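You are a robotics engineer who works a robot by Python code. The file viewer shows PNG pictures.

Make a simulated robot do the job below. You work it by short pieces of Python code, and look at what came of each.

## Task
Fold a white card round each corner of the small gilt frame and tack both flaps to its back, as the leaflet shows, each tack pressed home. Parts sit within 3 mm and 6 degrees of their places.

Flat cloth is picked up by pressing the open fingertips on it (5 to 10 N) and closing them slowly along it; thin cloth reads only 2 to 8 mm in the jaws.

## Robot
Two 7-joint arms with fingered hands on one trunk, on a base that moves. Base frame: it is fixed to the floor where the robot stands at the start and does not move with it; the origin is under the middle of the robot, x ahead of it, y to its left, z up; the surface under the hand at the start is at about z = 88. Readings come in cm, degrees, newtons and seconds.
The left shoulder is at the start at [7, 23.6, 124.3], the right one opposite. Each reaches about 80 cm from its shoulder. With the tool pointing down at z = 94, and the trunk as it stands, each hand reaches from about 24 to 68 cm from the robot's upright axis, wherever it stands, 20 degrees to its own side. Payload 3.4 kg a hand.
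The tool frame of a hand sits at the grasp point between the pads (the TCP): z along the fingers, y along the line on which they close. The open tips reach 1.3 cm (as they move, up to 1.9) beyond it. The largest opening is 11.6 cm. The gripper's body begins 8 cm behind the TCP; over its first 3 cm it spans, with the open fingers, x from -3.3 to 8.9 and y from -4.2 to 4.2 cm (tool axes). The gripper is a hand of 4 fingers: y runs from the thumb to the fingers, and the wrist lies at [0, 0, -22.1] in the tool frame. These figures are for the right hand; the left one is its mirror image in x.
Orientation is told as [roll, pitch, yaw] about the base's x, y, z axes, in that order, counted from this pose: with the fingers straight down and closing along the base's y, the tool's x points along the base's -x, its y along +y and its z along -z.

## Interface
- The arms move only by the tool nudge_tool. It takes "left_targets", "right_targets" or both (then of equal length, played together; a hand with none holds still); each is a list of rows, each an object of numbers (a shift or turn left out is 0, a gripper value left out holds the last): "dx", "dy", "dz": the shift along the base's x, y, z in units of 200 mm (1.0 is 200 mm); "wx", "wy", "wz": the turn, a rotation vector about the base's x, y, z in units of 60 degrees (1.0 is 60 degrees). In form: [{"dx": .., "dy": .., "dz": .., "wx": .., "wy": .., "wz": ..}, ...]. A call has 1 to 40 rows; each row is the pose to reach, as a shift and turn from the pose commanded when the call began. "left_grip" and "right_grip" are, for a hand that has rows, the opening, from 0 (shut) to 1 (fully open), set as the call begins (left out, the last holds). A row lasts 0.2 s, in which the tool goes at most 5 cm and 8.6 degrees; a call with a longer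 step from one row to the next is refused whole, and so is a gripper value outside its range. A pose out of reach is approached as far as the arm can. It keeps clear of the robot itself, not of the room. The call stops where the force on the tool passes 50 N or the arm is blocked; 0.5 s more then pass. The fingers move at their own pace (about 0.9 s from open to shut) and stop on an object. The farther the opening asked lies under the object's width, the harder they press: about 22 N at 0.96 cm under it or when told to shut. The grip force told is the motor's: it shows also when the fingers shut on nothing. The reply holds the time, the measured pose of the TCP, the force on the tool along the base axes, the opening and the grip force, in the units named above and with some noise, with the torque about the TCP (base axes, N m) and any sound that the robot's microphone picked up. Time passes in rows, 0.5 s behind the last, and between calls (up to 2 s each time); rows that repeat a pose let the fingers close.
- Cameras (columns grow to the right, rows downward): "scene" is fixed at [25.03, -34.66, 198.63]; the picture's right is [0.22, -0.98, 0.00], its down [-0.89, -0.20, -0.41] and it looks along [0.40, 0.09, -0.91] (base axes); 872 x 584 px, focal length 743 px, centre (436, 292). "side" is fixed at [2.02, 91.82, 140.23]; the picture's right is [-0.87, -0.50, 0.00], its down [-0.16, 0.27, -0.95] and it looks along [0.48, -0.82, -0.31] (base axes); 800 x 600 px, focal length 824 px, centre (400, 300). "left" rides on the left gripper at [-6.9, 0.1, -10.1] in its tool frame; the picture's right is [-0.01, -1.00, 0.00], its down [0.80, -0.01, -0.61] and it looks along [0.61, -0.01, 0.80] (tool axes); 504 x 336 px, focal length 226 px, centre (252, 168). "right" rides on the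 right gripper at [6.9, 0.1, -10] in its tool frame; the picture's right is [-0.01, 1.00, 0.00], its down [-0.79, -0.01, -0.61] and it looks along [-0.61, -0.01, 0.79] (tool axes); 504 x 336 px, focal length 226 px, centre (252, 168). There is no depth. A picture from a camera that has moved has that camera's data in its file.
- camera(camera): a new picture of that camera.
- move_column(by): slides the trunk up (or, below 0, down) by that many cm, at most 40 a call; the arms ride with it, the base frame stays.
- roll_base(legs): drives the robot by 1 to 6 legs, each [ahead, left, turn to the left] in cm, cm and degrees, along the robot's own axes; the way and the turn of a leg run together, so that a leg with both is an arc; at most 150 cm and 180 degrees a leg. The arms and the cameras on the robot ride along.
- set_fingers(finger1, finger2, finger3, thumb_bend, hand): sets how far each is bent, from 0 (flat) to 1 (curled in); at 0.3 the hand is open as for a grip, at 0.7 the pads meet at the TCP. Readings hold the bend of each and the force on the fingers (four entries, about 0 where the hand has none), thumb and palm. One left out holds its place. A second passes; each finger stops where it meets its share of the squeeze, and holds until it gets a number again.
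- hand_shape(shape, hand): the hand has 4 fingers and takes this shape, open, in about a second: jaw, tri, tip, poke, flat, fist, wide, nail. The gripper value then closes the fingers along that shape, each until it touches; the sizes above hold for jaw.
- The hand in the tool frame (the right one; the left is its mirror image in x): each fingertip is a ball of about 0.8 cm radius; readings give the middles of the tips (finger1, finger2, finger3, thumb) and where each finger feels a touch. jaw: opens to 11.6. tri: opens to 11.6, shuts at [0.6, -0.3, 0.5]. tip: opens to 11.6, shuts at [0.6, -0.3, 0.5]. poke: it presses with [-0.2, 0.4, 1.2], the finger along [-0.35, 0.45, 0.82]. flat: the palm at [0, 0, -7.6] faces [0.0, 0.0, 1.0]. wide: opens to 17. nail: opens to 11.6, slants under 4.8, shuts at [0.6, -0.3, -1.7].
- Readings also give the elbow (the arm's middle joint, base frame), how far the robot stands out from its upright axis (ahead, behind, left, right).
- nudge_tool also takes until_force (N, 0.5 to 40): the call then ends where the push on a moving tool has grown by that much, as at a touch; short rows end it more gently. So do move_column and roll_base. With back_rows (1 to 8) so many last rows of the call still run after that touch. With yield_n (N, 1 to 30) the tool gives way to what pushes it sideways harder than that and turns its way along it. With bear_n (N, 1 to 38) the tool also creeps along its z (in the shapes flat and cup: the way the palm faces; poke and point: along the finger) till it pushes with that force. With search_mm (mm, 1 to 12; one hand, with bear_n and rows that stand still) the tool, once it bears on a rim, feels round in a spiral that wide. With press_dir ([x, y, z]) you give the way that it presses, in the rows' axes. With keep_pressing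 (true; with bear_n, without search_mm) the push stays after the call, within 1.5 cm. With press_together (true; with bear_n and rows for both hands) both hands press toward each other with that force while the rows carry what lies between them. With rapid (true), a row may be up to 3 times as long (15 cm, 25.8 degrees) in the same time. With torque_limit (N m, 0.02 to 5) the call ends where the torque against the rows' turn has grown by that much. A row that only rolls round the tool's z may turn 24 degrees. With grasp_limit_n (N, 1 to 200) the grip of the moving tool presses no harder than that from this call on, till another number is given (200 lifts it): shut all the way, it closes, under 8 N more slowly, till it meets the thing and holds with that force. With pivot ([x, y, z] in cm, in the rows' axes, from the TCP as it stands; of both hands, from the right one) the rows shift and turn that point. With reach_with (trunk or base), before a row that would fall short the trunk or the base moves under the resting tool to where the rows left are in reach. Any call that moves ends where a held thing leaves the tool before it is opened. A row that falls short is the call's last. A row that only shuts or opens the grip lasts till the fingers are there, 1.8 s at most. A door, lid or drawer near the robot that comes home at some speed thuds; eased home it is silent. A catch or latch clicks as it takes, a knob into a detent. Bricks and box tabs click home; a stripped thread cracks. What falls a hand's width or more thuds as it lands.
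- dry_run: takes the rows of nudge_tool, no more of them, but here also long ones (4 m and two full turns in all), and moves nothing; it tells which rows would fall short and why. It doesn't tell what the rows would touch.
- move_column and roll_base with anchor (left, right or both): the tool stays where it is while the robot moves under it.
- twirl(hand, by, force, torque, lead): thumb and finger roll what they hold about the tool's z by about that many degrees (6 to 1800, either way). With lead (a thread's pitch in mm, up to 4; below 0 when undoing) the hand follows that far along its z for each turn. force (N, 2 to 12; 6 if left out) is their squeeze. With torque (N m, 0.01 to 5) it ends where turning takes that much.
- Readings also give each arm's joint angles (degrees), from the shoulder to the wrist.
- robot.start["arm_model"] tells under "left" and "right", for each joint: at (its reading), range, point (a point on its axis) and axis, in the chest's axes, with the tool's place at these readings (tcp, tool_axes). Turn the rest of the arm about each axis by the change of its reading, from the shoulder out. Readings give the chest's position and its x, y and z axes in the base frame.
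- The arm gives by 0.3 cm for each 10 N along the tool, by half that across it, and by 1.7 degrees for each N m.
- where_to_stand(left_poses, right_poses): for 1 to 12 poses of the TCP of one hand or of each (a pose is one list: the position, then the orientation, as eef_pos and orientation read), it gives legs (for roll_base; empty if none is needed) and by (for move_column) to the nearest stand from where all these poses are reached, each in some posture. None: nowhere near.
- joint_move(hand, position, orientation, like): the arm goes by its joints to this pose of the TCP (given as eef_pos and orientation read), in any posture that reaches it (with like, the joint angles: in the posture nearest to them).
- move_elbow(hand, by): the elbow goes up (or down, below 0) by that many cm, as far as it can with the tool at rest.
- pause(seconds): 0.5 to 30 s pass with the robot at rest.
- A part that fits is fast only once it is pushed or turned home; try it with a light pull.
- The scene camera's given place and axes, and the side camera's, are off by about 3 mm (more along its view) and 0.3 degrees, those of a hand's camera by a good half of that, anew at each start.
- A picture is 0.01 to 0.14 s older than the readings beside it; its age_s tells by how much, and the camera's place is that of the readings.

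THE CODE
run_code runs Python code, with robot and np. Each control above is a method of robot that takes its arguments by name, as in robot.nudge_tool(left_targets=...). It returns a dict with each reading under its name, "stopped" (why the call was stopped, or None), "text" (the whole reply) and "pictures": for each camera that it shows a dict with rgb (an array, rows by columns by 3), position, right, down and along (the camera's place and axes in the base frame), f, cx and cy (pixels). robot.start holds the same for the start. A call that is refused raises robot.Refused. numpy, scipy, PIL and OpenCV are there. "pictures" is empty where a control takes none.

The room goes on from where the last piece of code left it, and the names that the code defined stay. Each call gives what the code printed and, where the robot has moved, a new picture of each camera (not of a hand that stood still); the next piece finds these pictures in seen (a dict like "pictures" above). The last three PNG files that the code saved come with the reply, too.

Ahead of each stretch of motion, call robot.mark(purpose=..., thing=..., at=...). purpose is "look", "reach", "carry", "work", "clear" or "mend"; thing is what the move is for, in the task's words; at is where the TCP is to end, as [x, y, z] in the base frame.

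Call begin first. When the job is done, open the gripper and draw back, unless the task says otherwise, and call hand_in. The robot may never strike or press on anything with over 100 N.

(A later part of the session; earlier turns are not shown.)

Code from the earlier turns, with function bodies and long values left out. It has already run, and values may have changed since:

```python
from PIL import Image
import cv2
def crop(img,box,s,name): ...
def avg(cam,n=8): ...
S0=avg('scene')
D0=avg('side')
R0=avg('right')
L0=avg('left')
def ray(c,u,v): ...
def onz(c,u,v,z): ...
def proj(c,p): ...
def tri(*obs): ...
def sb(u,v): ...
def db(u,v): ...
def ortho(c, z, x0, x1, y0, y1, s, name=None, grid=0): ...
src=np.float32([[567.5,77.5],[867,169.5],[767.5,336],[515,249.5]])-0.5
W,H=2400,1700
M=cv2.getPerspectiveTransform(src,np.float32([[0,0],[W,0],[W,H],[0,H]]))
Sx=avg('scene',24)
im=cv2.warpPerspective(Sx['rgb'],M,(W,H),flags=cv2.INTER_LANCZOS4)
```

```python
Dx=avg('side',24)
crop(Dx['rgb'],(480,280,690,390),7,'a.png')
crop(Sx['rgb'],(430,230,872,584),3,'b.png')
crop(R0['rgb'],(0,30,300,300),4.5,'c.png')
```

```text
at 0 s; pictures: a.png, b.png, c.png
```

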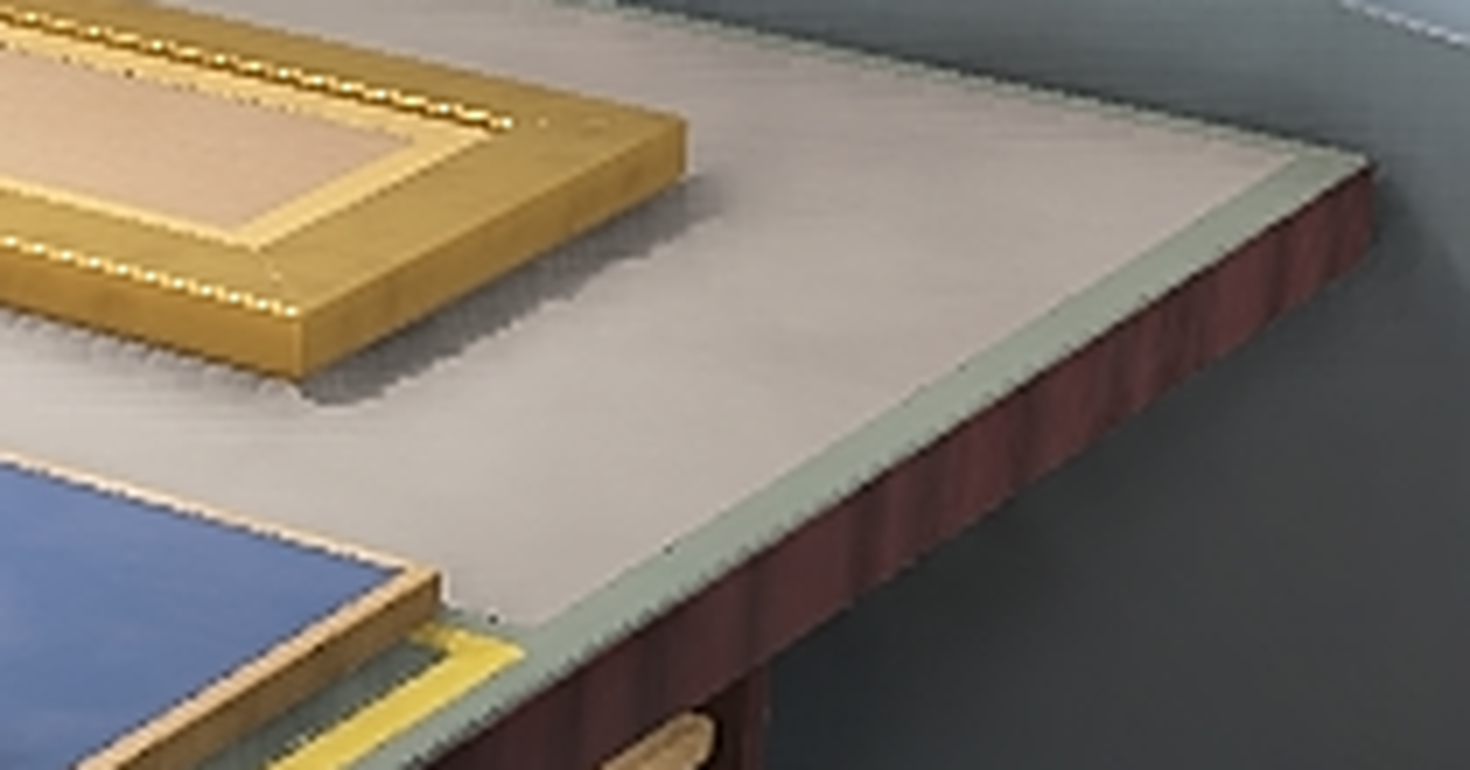

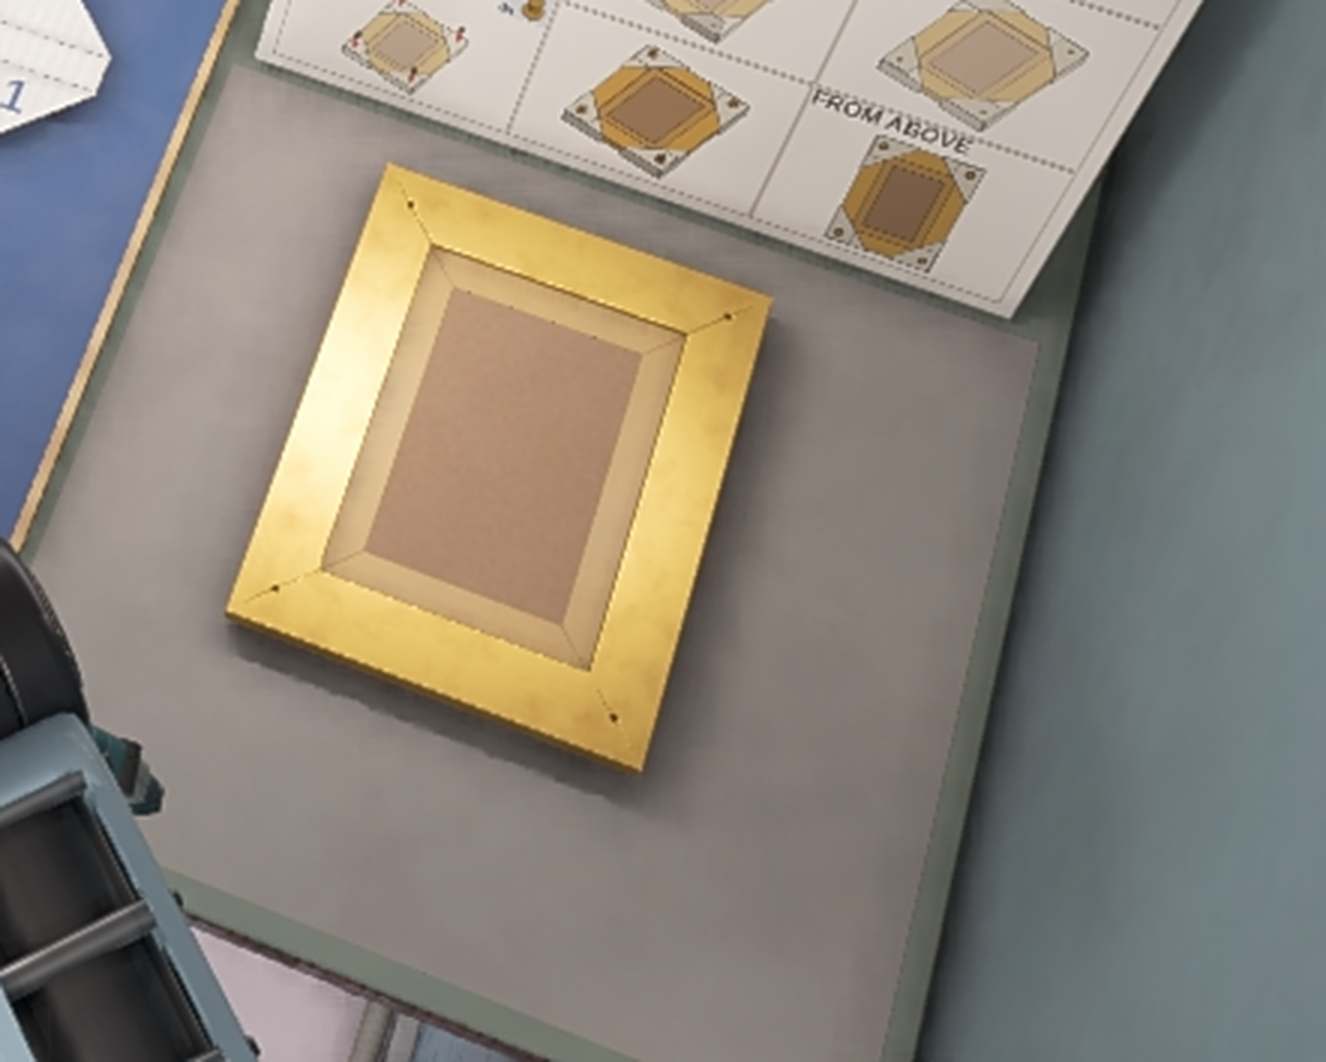

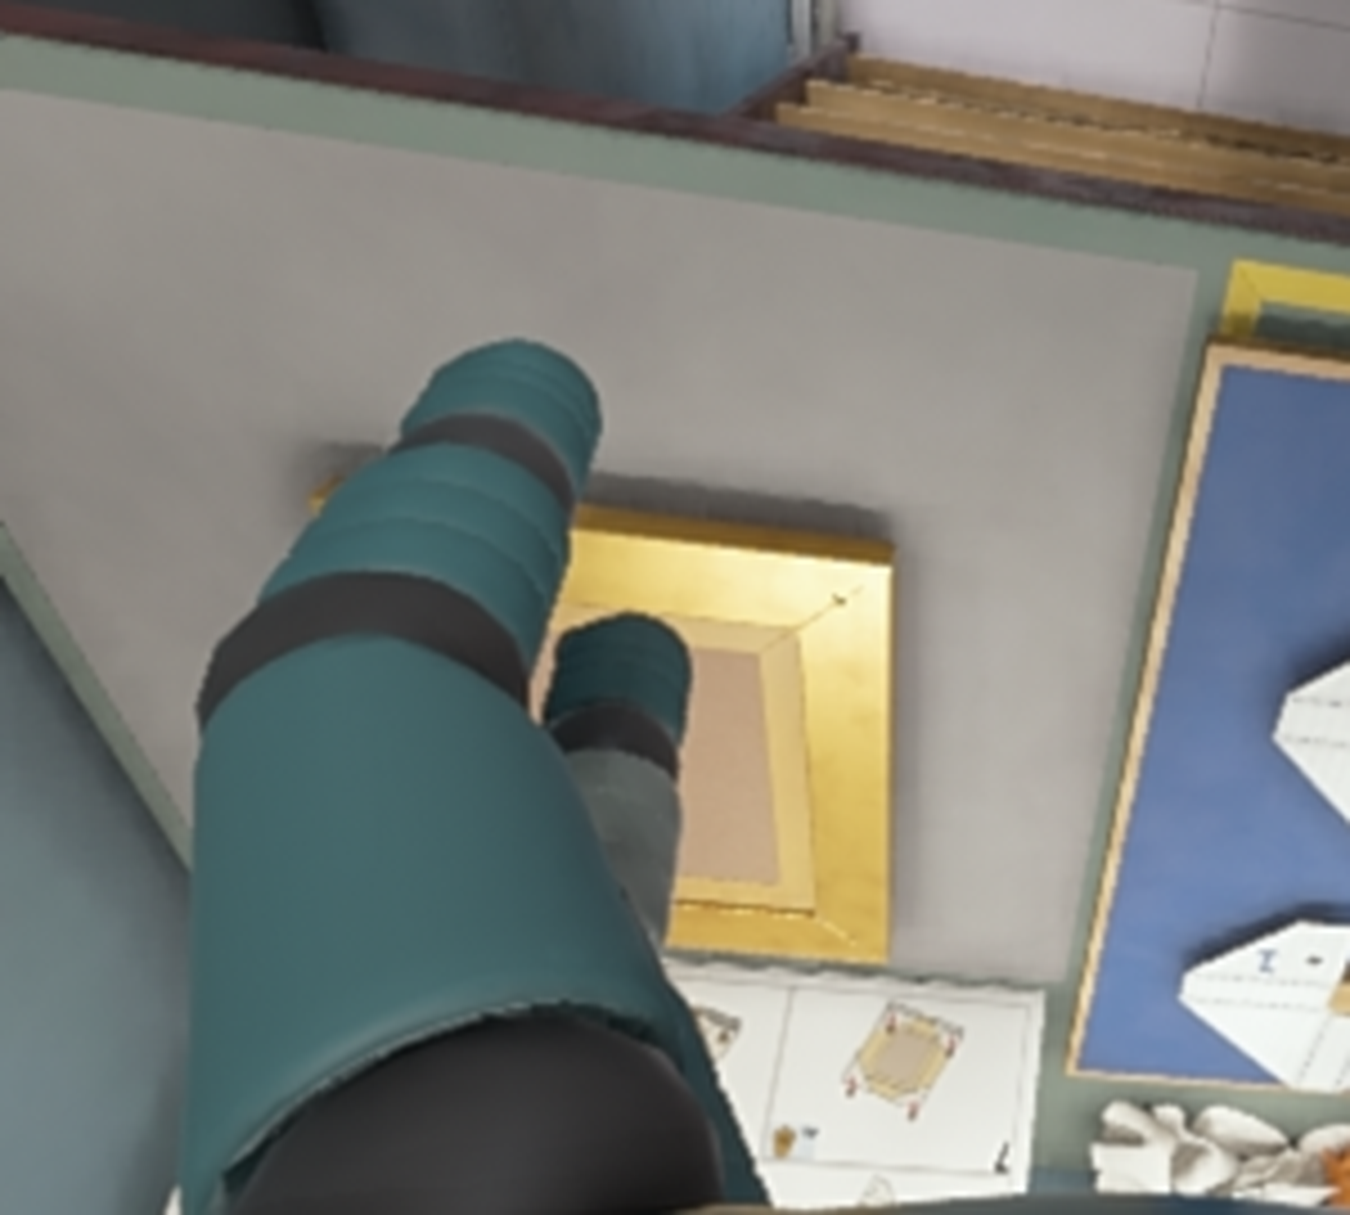

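```python
print('mat NL',tri((R0,266,90),(D0,556,369.3)))
print('mat FL',tri((R0,236.2,248.2),(S0,506.7,252)))
print('mat FR',tri((D0,390+575/6,250+92/6),(S0,430+1037/3,230+343/3)))
print('frame NL top',tri((R0,892/4.5,30+566/4.5),(D0,480+300/7,280+318/7),(S0,505,434.4)))
print('frame NL bot',tri((R0,895/4.5,30+545/4.5),(D0,480+300/7,280+380/7)))
print('board NR top',tri((R0,1208/4.5,30+343/4.5),(D0,480+441/7,280+572/7)))
p=tri((R0,892/4.5,30+566/4.5),(D0,480+300/7,280+318/7),(S0,505,434.4))[0]
for dz in [0,-1,-1.5,-1.6,-1.8,-2,-2.2]: print(dz,(proj(D0,p+[0,0,dz])-[480,280])*7)
ortho(Sx,90.52,50,75,-27,-4,50,'a.png',1);
ortho(Sx,89.72,45,82,-68,-35,35,'b.png',1);
```

```text
mat NL (array([ 41.84, -27.46,  87.82]), [0.01, 0.01])
mat FL (array([ 82.11, -33.94,  88.91]), [0.16, 0.16])
mat FR (array([ 76.64, -78.17,  87.7 ]), [0.61, 0.61])
frame NL top (array([ 52.22, -39.04,  89.91]), [0.25, 0.15, 0.31])
frame NL bot (array([ 52.55, -39.41,  88.06]), [0.15, 0.15])
board NR top (array([ 44.  , -27.07,  88.85]), [0.02, 0.02])
0 [305.09 315.4 ]
-1 [303.25 352.17]
-1.5 [302.34 370.5 ]
-1.6 [302.15 374.16]
-1.8 [301.79 381.48]
-2 [301.42 388.79]
-2.2 [301.06 396.09]
at 0 s; pictures: a.png, b.png
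```

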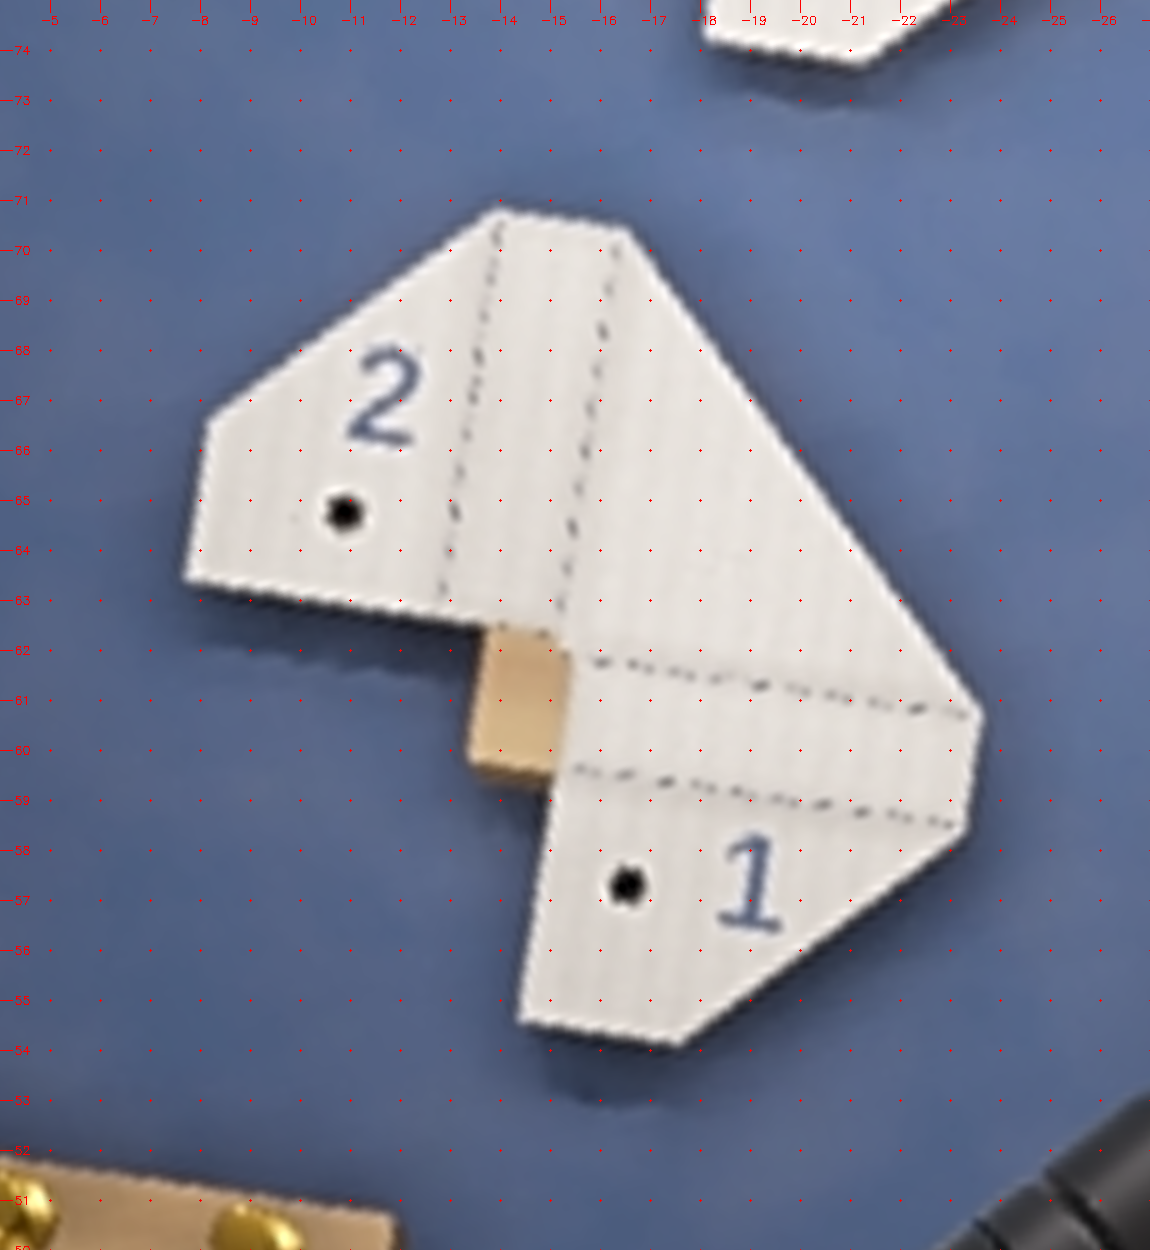

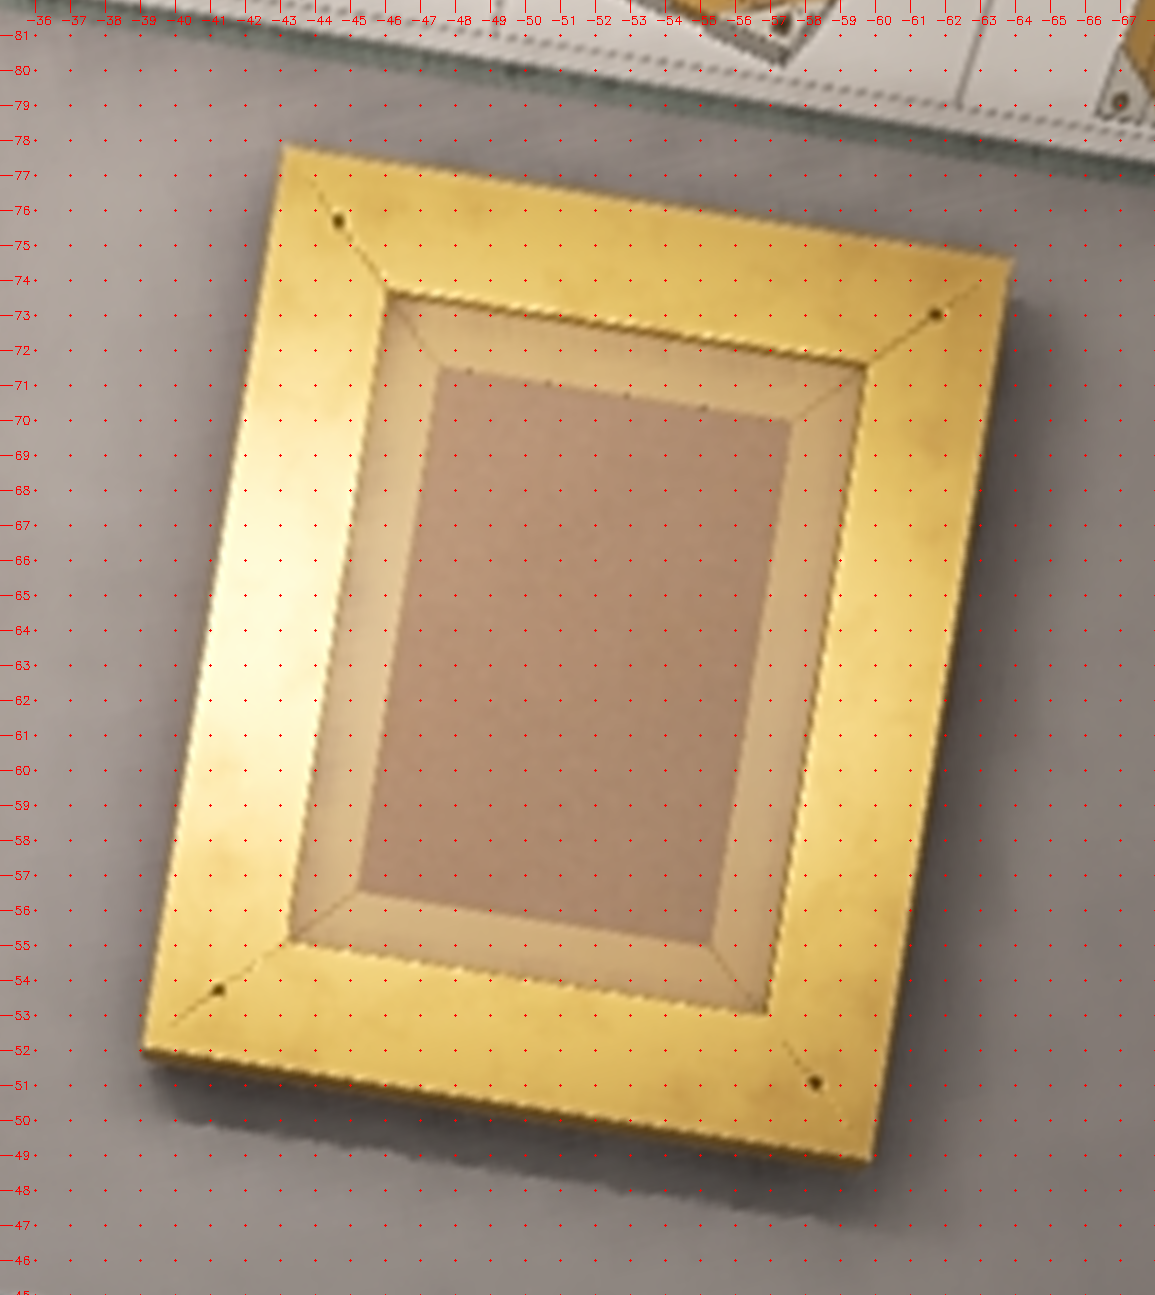

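```python
from scipy.ndimage import map_coordinates, gaussian_filter1d
def edge(c,p0,p1,w=3,n=40,sig=0.6):
    p0=np.array(p0,float);p1=np.array(p1,float);t=(p1-p0)/np.linalg.norm(p1-p0);nn=np.array([-t[1],t[0]])
    ss=np.arange(-w,w+.01,.1);pts=[]
    im=c['rgb'].astype(float)
    for a in np.linspace(0.08,0.92,n):
        q=p0+(p1-p0)*a
        prof=0
        for k in (-1,-.5,0,.5,1):
            xy=q[None]+ss[:,None]*nn+k*t
            prof=prof+np.stack([map_coordinates(im[...,ch],[xy[:,1]-.5,xy[:,0]-.5],order=1) for ch in range(3)],1)
        g=np.linalg.norm(gaussian_filter1d(prof,sig*10,axis=0,order=1,mode='nearest'),axis=1)
        pts.append(q+ss[np.argmax(g)]*nn)
    pts=np.array(pts)
    keep=np.ones(len(pts),bool)
    for it in range(4):
        m=pts[keep].mean(0);d=np.linalg.svd(pts[keep]-m)[2][0];r=(pts-m)@[-d[1],d[0]]
        keep=np.abs(r)<max(0.25,2*np.std(r[keep]))
    return m+d*((p0-m)@d),m+d*((p1-m)@d),float(np.std(r[keep]))
def line3(c1,e1,c2,e2):
    o2,a=ray(c2,*e2[0]);_,b=ray(c2,*e2[1]);n=np.cross(a,b)
    out=[]
    for q in e1[:2]:
        o,d=ray(c1,*q);out.append(o+d*((o2-o)@n)/(d@n))
    return np.array(out),round(e1[2],2),round(e2[2],2)
print('frame left',line3(Sx,edge(Sx,(559.6,284.2),(505,434.4)),Dx,edge(Dx,(409.5,298.3),(523,325.3),2)))
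print('frame right',line3(Sx,edge(Sx,(688,329.6),(644,486.6)),Dx,edge(Dx,(471.7,274.2),(578,297.2),2)))
print('mat right',line3(Sx,edge(Sx,(775,347),(727,580),2.5),Dx,edge(Dx,(490,265.5),(663,301.5),1.5)))
crop(Dx['rgb'],(360,250,560,390),7,'a.png')
crop(Dx['rgb'],(460,240,690,320),6,'b.png')
```

```text
frame left (array([[ 77.83, -43.11,  89.81],
       [ 51.94, -39.04,  89.74]]), 0.04, 0.11)
frame right (array([[ 74.49, -63.86,  89.85],
       [ 48.87, -59.86,  89.85]]), 0.04, 0.09)
mat right (array([[ 75.34, -78.17,  88.09],
       [ 39.08, -72.58,  87.97]]), 0.12, 0.1)
at 0 s; pictures: a.png, b.png
```

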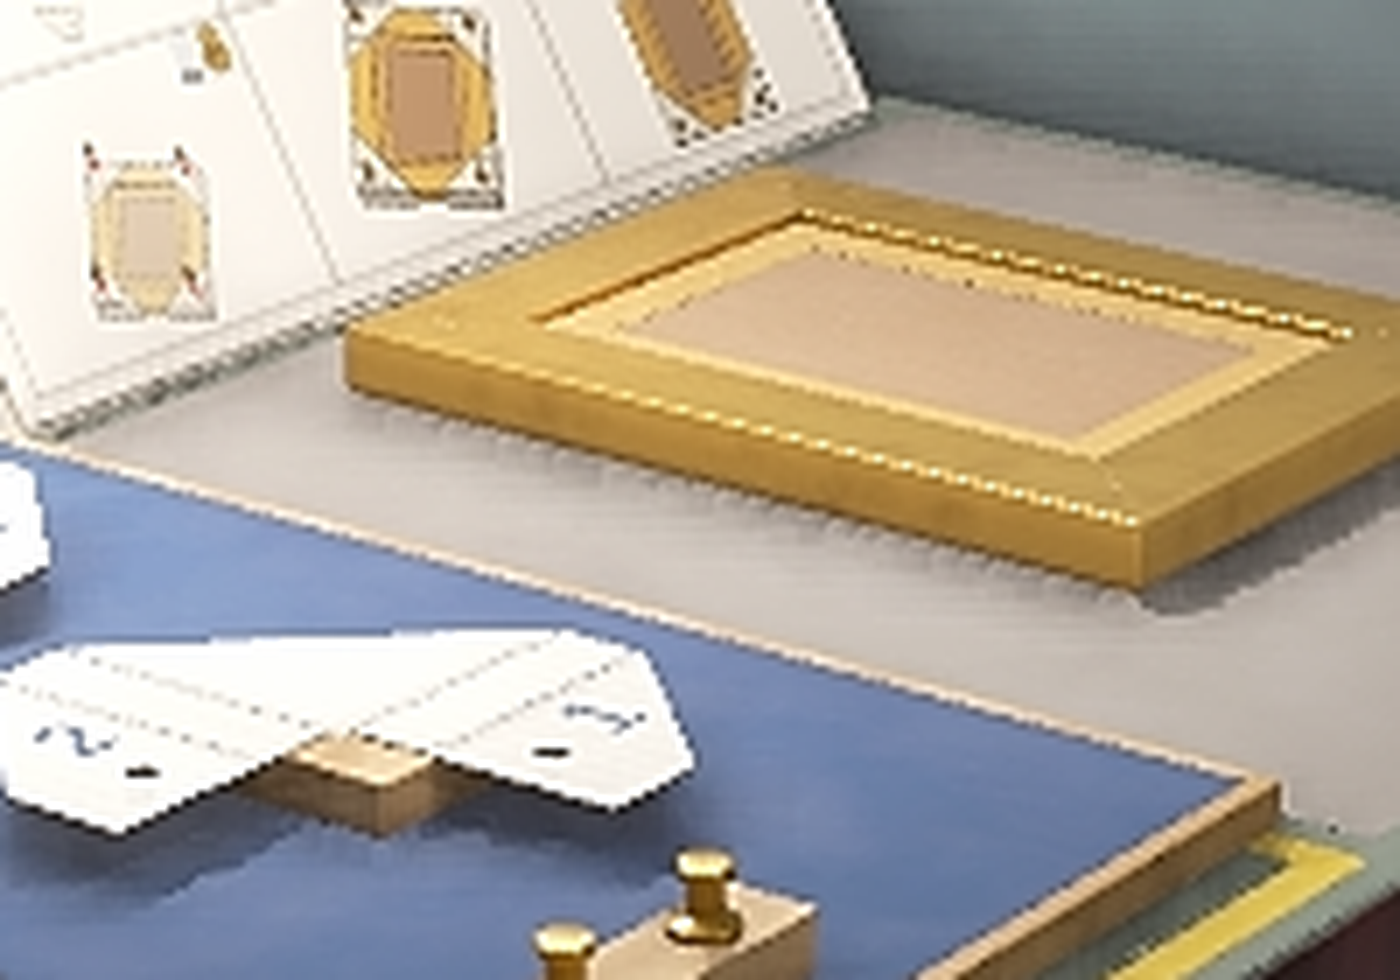

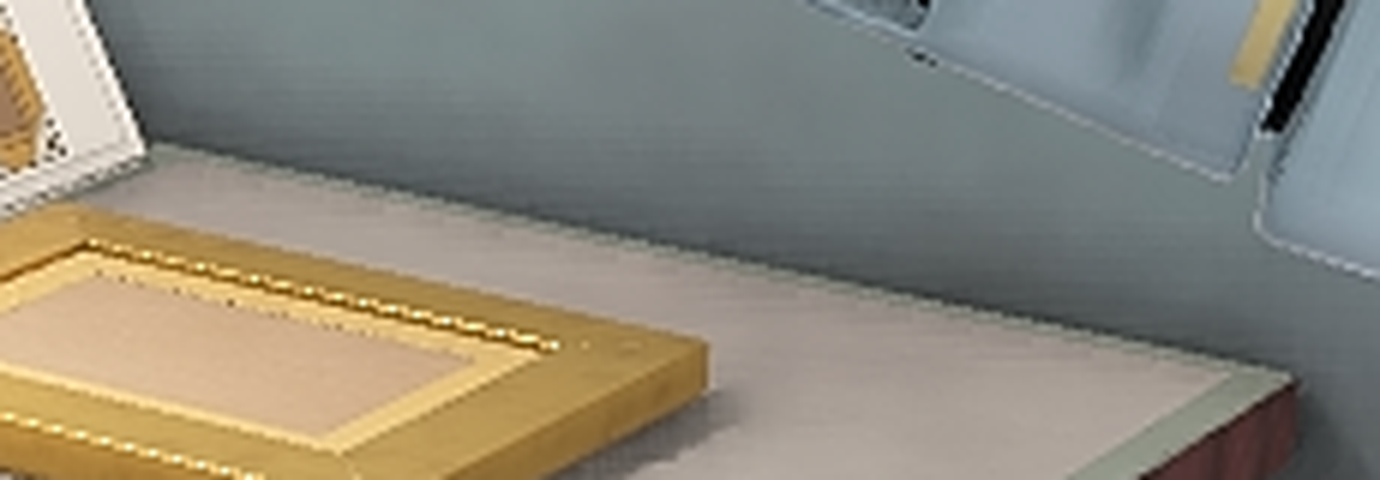

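```python
print('table right',line3(Sx,edge(Sx,(790,330),(737,578),3),Dx,edge(Dx,(490,264.5),(670,301.3),1.5)))
def prof(c,p,n,w=5):
    ss=np.arange(-w,w+.01,.5);xy=np.array(p)[None]+ss[:,None]*np.array(n)
    return np.stack([ss]+[map_coordinates(c['rgb'][...,ch].astype(float),[xy[:,1]-.5,xy[:,0]-.5],order=1) for ch in range(3)],1)
print('mat near',line3(Sx,edge(Sx,(495,524),(640,582),3),R0,edge(R0,(5,50.5),(262,89.5),3)))
print('frame near',line3(Sx,edge(Sx,(505,434.4),(644,486.6),1.5),R0,edge(R0,(128,147.8),(198,155.7),1.5)))
# shadow corner of frame NL
print(onz(Dx,480+312/7,280+403/7,87.8), onz(Dx,480+300/7,280+380/7,88.0))
print(onz(Sx,430+232/3,230+650/3,87.8),onz(Sx,430+640/3,230+800/3,87.8))
im=ortho(Sx,87.8,42,60,-66,-34,40,None,0); im2=ortho(Dx,87.8,42,60,-66,-34,40,None,0)
f=lambda a:np.clip((a.astype(float)-60)*2,0,255).astype(np.uint8)
Image.fromarray(np.vstack([f(im),f(im2)])).save('a.png')
```

```text
table right (array([[ 79.03, -80.32,  87.58],
       [ 39.71, -74.22,  87.55]]), 0.07, 0.11)
mat near (array([[ 39.26, -40.04,  89.54],
       [ 36.01, -60.88,  89.22]]), 0.06, 0.09)
frame near (array([[ 51.76, -39.02,  90.98],
       [ 48.57, -59.6 ,  90.99]]), 0.06, 0.07)
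[ 51.7  -38.47  87.8 ] [ 52.4  -39.38  88.  ]
[ 50.68 -39.8   87.8 ] [ 47.86 -60.41  87.8 ]
at 0 s; pictures: a.png
```

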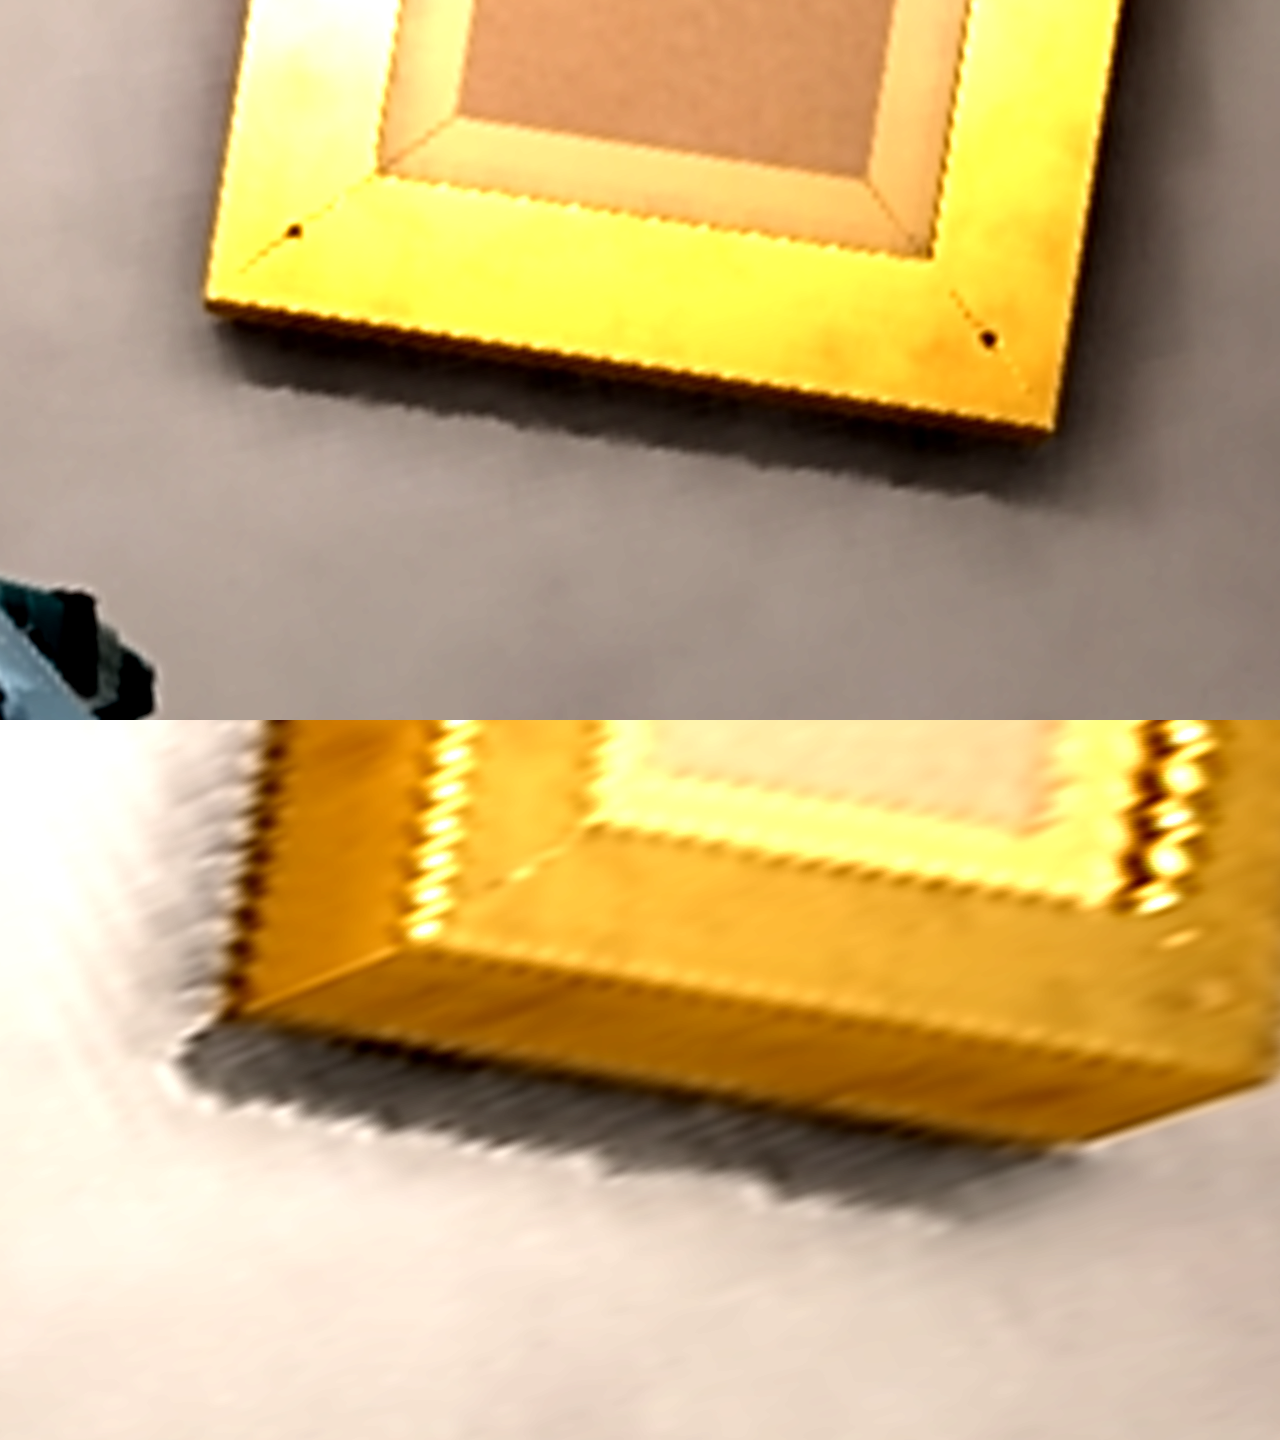

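```python
TH=np.radians(-8.75)
EX=np.array([np.cos(TH),np.sin(TH),0]);EY=np.array([-np.sin(TH),np.cos(TH),0]);EZ=np.array([0,0,1.])
RT=np.stack([EX,EY,EZ],1)
def T(p): return np.array(p)@RT
def B(p): return RT@np.array(p,float)
for n,uv in [('tableNL',(86,367)),('tableNR-ish',(590,571)),('tableR',(737,580)),('leaf BL',(515,249.5)),('leaf BR',(767.5,336)),('tableFL',(277,58))]:
    print(n,T(onz(Sx,*uv,87.55)))
print('leaf TL',T(tri((Sx,567.5,77.5),(Dx,290+83/6,140+175/6))[0]))
print('table NR',T(onz(Dx,676,302.5,87.55)))
for z in (0,20,30): print(z,'base',[onz(L0,*uv,z) for uv in [(262,88),(221,110),(304,110),(262,168)]])
print('wall foot',[T(onz(L0,*uv,0)) for uv in [(350,110),(300,270)]],[T(onz(Dx,*uv,0)) for uv in [(590,408),(799,470)]], T(onz(R0,176,35,0)))
crop(L0['rgb'],(0,0,504,336),3,'a.png')
crop(Dx['rgb'],(0,0,800,600),2,'b.png')
crop(R0['rgb'],(0,0,504,336),3,'c.png')
```

```text
tableNL [43.89 33.84 87.55]
tableNR-ish [ 43.95 -48.16  87.55]
tableR [ 50.31 -67.59  87.55]
leaf BL [ 87.97 -21.92  87.55]
leaf BR [ 88.04 -64.38  87.55]
tableFL [110.09  33.46  87.55]
leaf TL [102.83 -21.96 114.24]
table NR [ 43.65 -67.25  87.55]
0 base [array([17.84, -0.03,  0.  ]), array([ 4.18, 24.7 ,  0.  ]), array([  4.71, -26.37,   0.  ]), array([-40.46,  -2.2 ,   0.  ])]
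20 base [array([24.27,  0.9 , 20.  ]), array([12.68, 21.88, 20.  ]), array([ 13.14, -21.45,  20.  ]), array([-25.19,  -0.95,  20.  ])]
30 base [array([27.49,  1.36, 30.  ]), array([16.93, 20.47, 30.  ]), array([ 17.35, -18.99,  30.  ]), array([-17.55,  -0.32,  30.  ])]
wall foot [array([ 13.27, -53.26,   0.  ]), array([-174.58,  -77.8 ,    0.  ])] [array([ 112.97, -182.27,    0.  ]), array([  36.91, -182.63,    0.  ])] [ 53.98 -57.74   0.  ]
at 0 s; pictures: a.png, b.png, c.png
```

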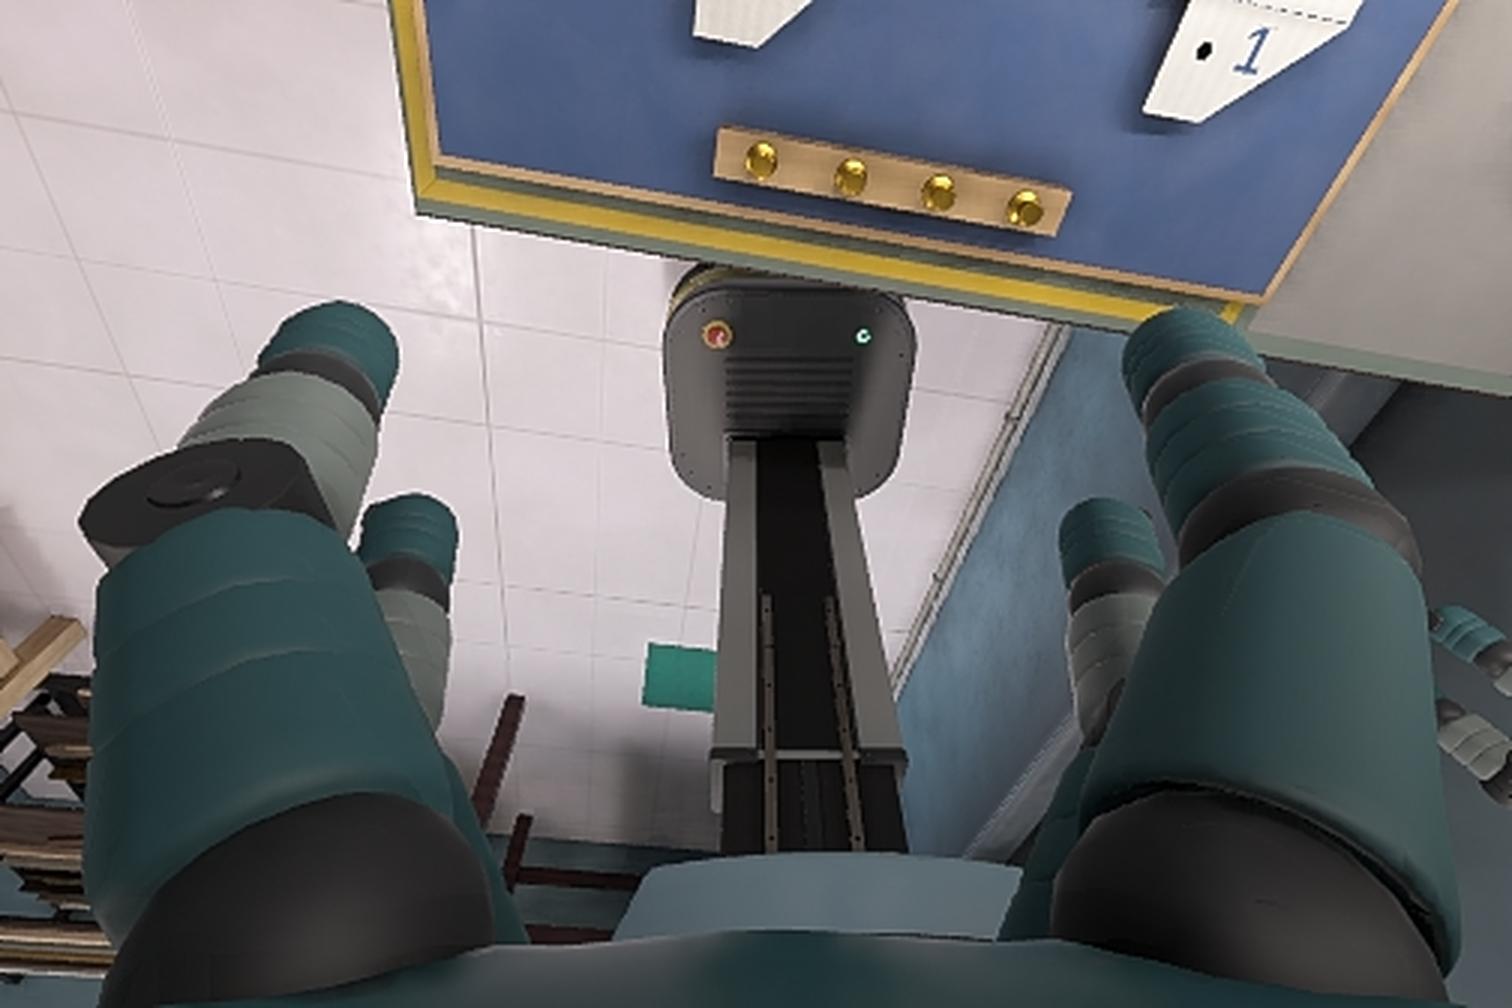

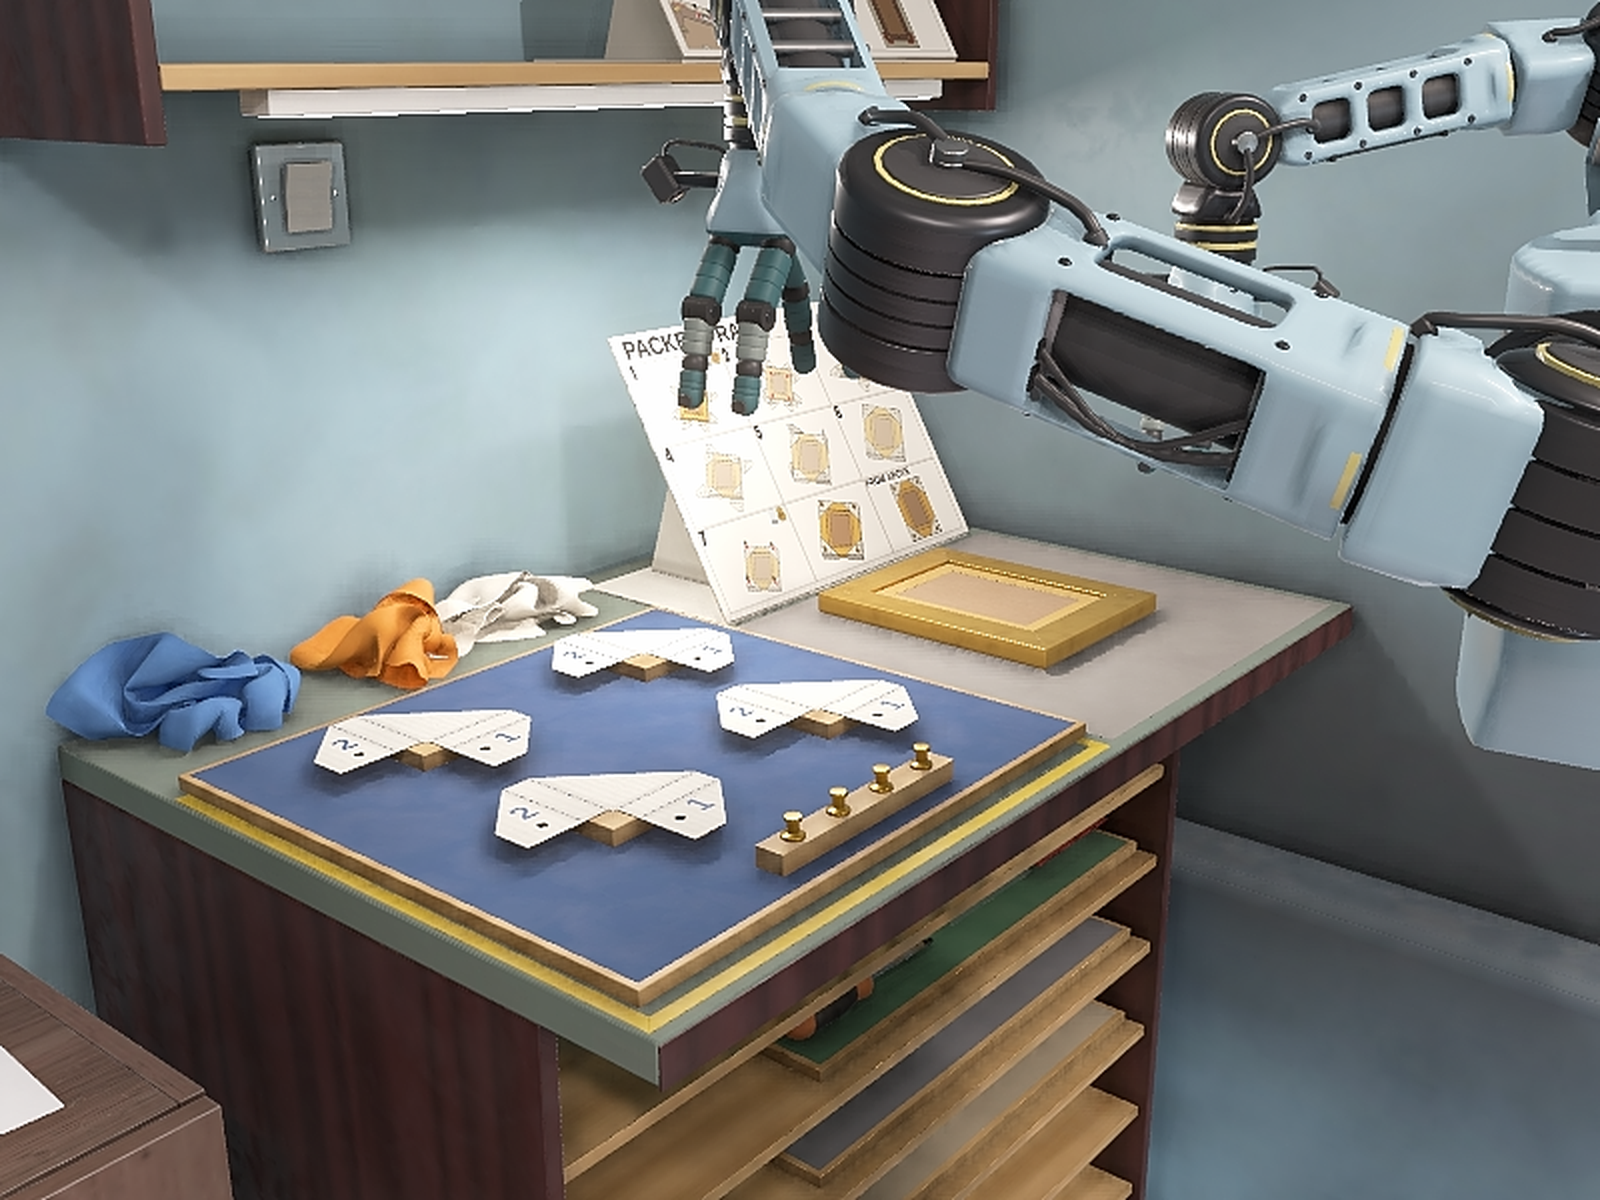

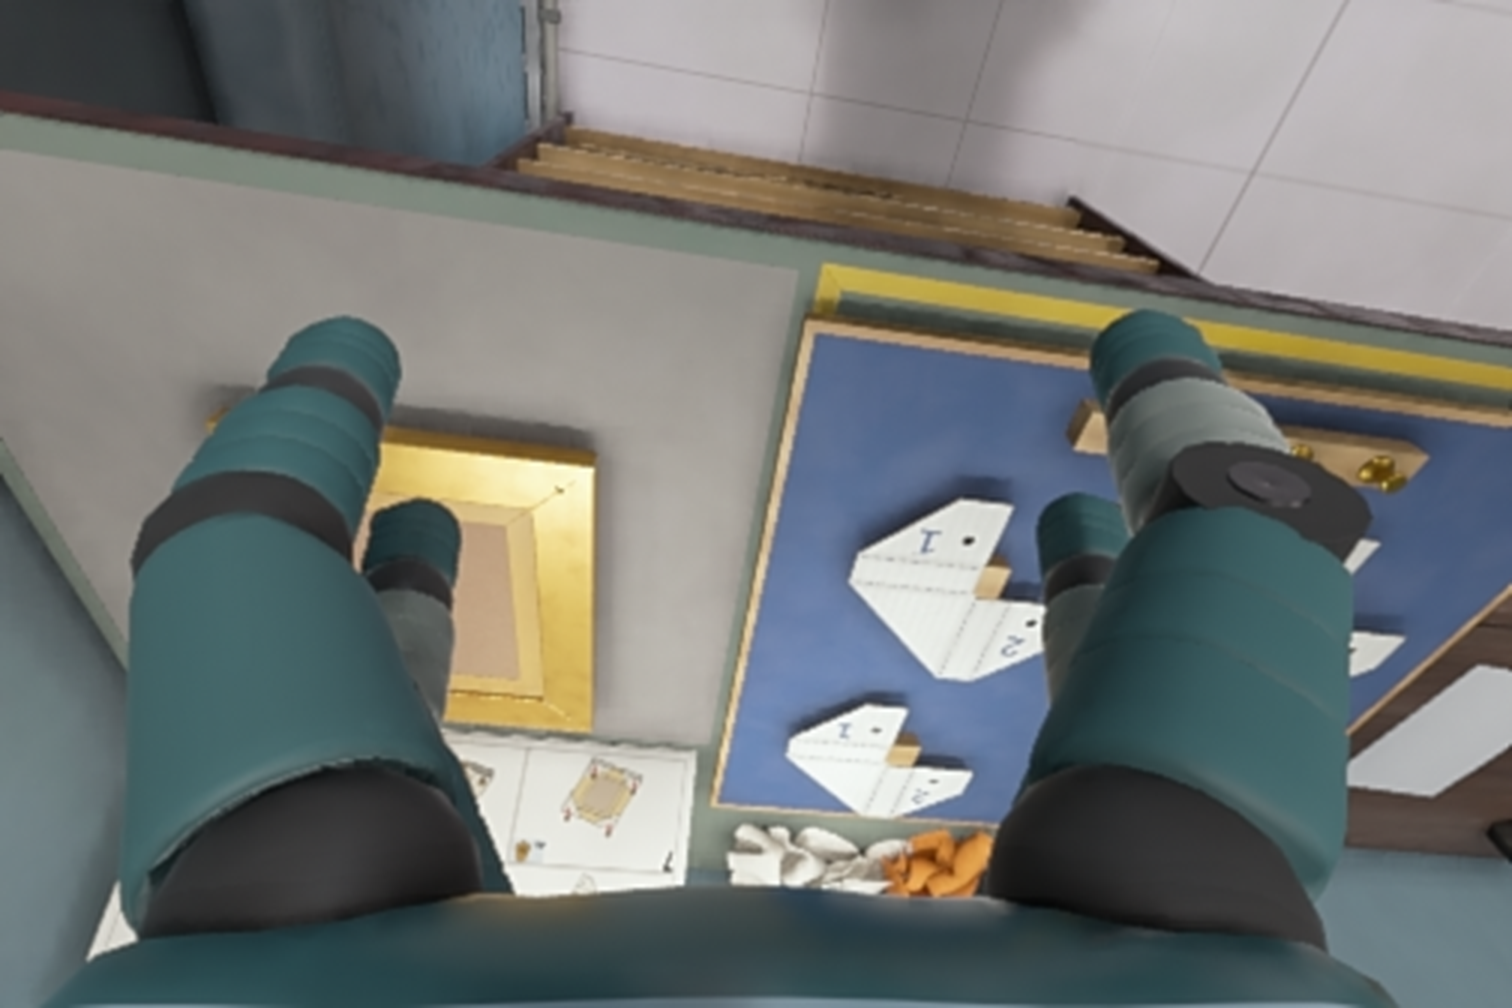

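```python
l=line3(Dx,((590,409.5),(799,471),0),R0,((185/3,0),(215/3,120/3),0))[0]; print('ledge back',T(l))
l=line3(Dx,((590,434),(799,502),0),R0,((322/3,0),(345/3,130/3),0))[0]; print('ledge front',T(l))
print('cab foot',T(onz(R0,570/3,115/3,0)),T(onz(R0,1072/3,197/3,0)))
print('shelf',T(line3(Dx,((82,32),(494,30),0),Sx,((500,0),(872,105),0))[0]))
for xx in (85,90,95,100):
    o,d=ray(Dx,250,44);o=T(o);d=T(d);a=o+d*(xx-o[0])/d[0]
    o,d=ray(Sx,680,62);o=T(o);d=T(d);b=o+d*(xx-o[0])/d[0];print(a,b)
from scipy.spatial.transform import Rotation as Ro
AM=robot.start['arm_model']
def fk(h,q):
    m=AM[h];R=np.eye(3);t=np.zeros(3);pts=[]
    for i in range(7):
        p=np.array(m['point'][i]);a=np.array(m['axis'][i]);a=a/np.linalg.norm(a)
        pts.append(R@p+t)
        Ri=Ro.from_rotvec(a*np.radians(q[i]-m['at'][i])).as_matrix()
        t=t+R@(p-Ri@p);R=R@Ri
    return R@np.array(m['tcp'])+t,R@np.array(m['tool_axes']).T,np.array(pts)
R00=np.diag([-1.,1,-1])
def rpy2R(o): return Ro.from_euler('xyz',o,degrees=True).as_matrix()@R00
def R2rpy(R): return Ro.from_matrix(R@R00).as_euler('xyz',degrees=True)
from scipy.optimize import least_squares
def ik(h,p,R,q0,stand,w=0.002):
    Rb=Ro.from_euler('z',stand[2],degrees=True).as_matrix();c=np.array([stand[0],stand[1],stand[3]])+Rb@[0.3,0,0]
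    pl=Rb.T@(p-c);Rl=Rb.T@R;rg=np.array(AM[h]['range'])
    def f(q):
        a,b,_=fk(h,q);return np.r_[a-pl,20*Ro.from_matrix(b@Rl.T).as_rotvec(),w*(q-q0)]
    s=least_squares(f,np.clip(q0,rg[:,0]+3,rg[:,1]-3),bounds=(rg[:,0]+2,rg[:,1]-2))
    return s.x,np.linalg.norm(s.fun[:6]),(Rb@fk(h,s.x)[2].T).T+c
for h in ('left','right'):
    a=fk(h,AM[h]['at'])[2];print(h,np.linalg.norm(a[3]-a[1]),np.linalg.norm(a[5]-a[3]))
    q=np.array(AM[h]['at']);q[3]=2;a=fk(h,q)[2];print(np.linalg.norm(a[5]-a[1]))
d=robot.dry_run(right_targets=[{'dx':1.0,'dy':-0.6,'dz':-0.8}]);print(d)
```

```text
ledge back [[ 61.08 -68.81  57.84]
 [ 15.84 -64.84  60.15]]
ledge front [[ 55.54 -57.66  57.96]
 [ 13.49 -56.45  58.39]]
cab foot [ 54.43 -51.24   0.  ] [54.66 32.71  0.  ]
shelf [[ 87.36  31.25 139.8 ]
 [ 88.44 -65.87 139.9 ]]
[ 85.     5.75 138.04] [ 85.   -34.34 141.61]
[ 90.     1.35 137.93] [ 90.   -34.69 136.43]
[ 95.    -3.05 137.81] [ 95.   -35.05 131.24]
[100.    -7.45 137.7 ] [100.   -35.4  126.06]
left 27.501483596344396 30.485204608137373
57.792798087750846
right 27.502772587504698 30.487415436537088
57.79626120630374
{'stopped': None, 'text': 'every row is in reach\nright fingertips at the last pose, as now bent (base frame): [[55.1, -34.9, 96.2], [58.9, -34.9, 96.2], [58.9, -48.1, 96.2], [55.1, -48.1, 96.2]]', 'every row is in reach': '', 'right fingertips at the last pose, as now bent (base frame)': [[55.1, -34.9, 96.2], [58.9, -34.9, 96.2], [58.9, -48.1, 96.2], [55.1, -48.1, 96.2]], 'pictures': {}}
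at 0 s; pictures: scene, side
```

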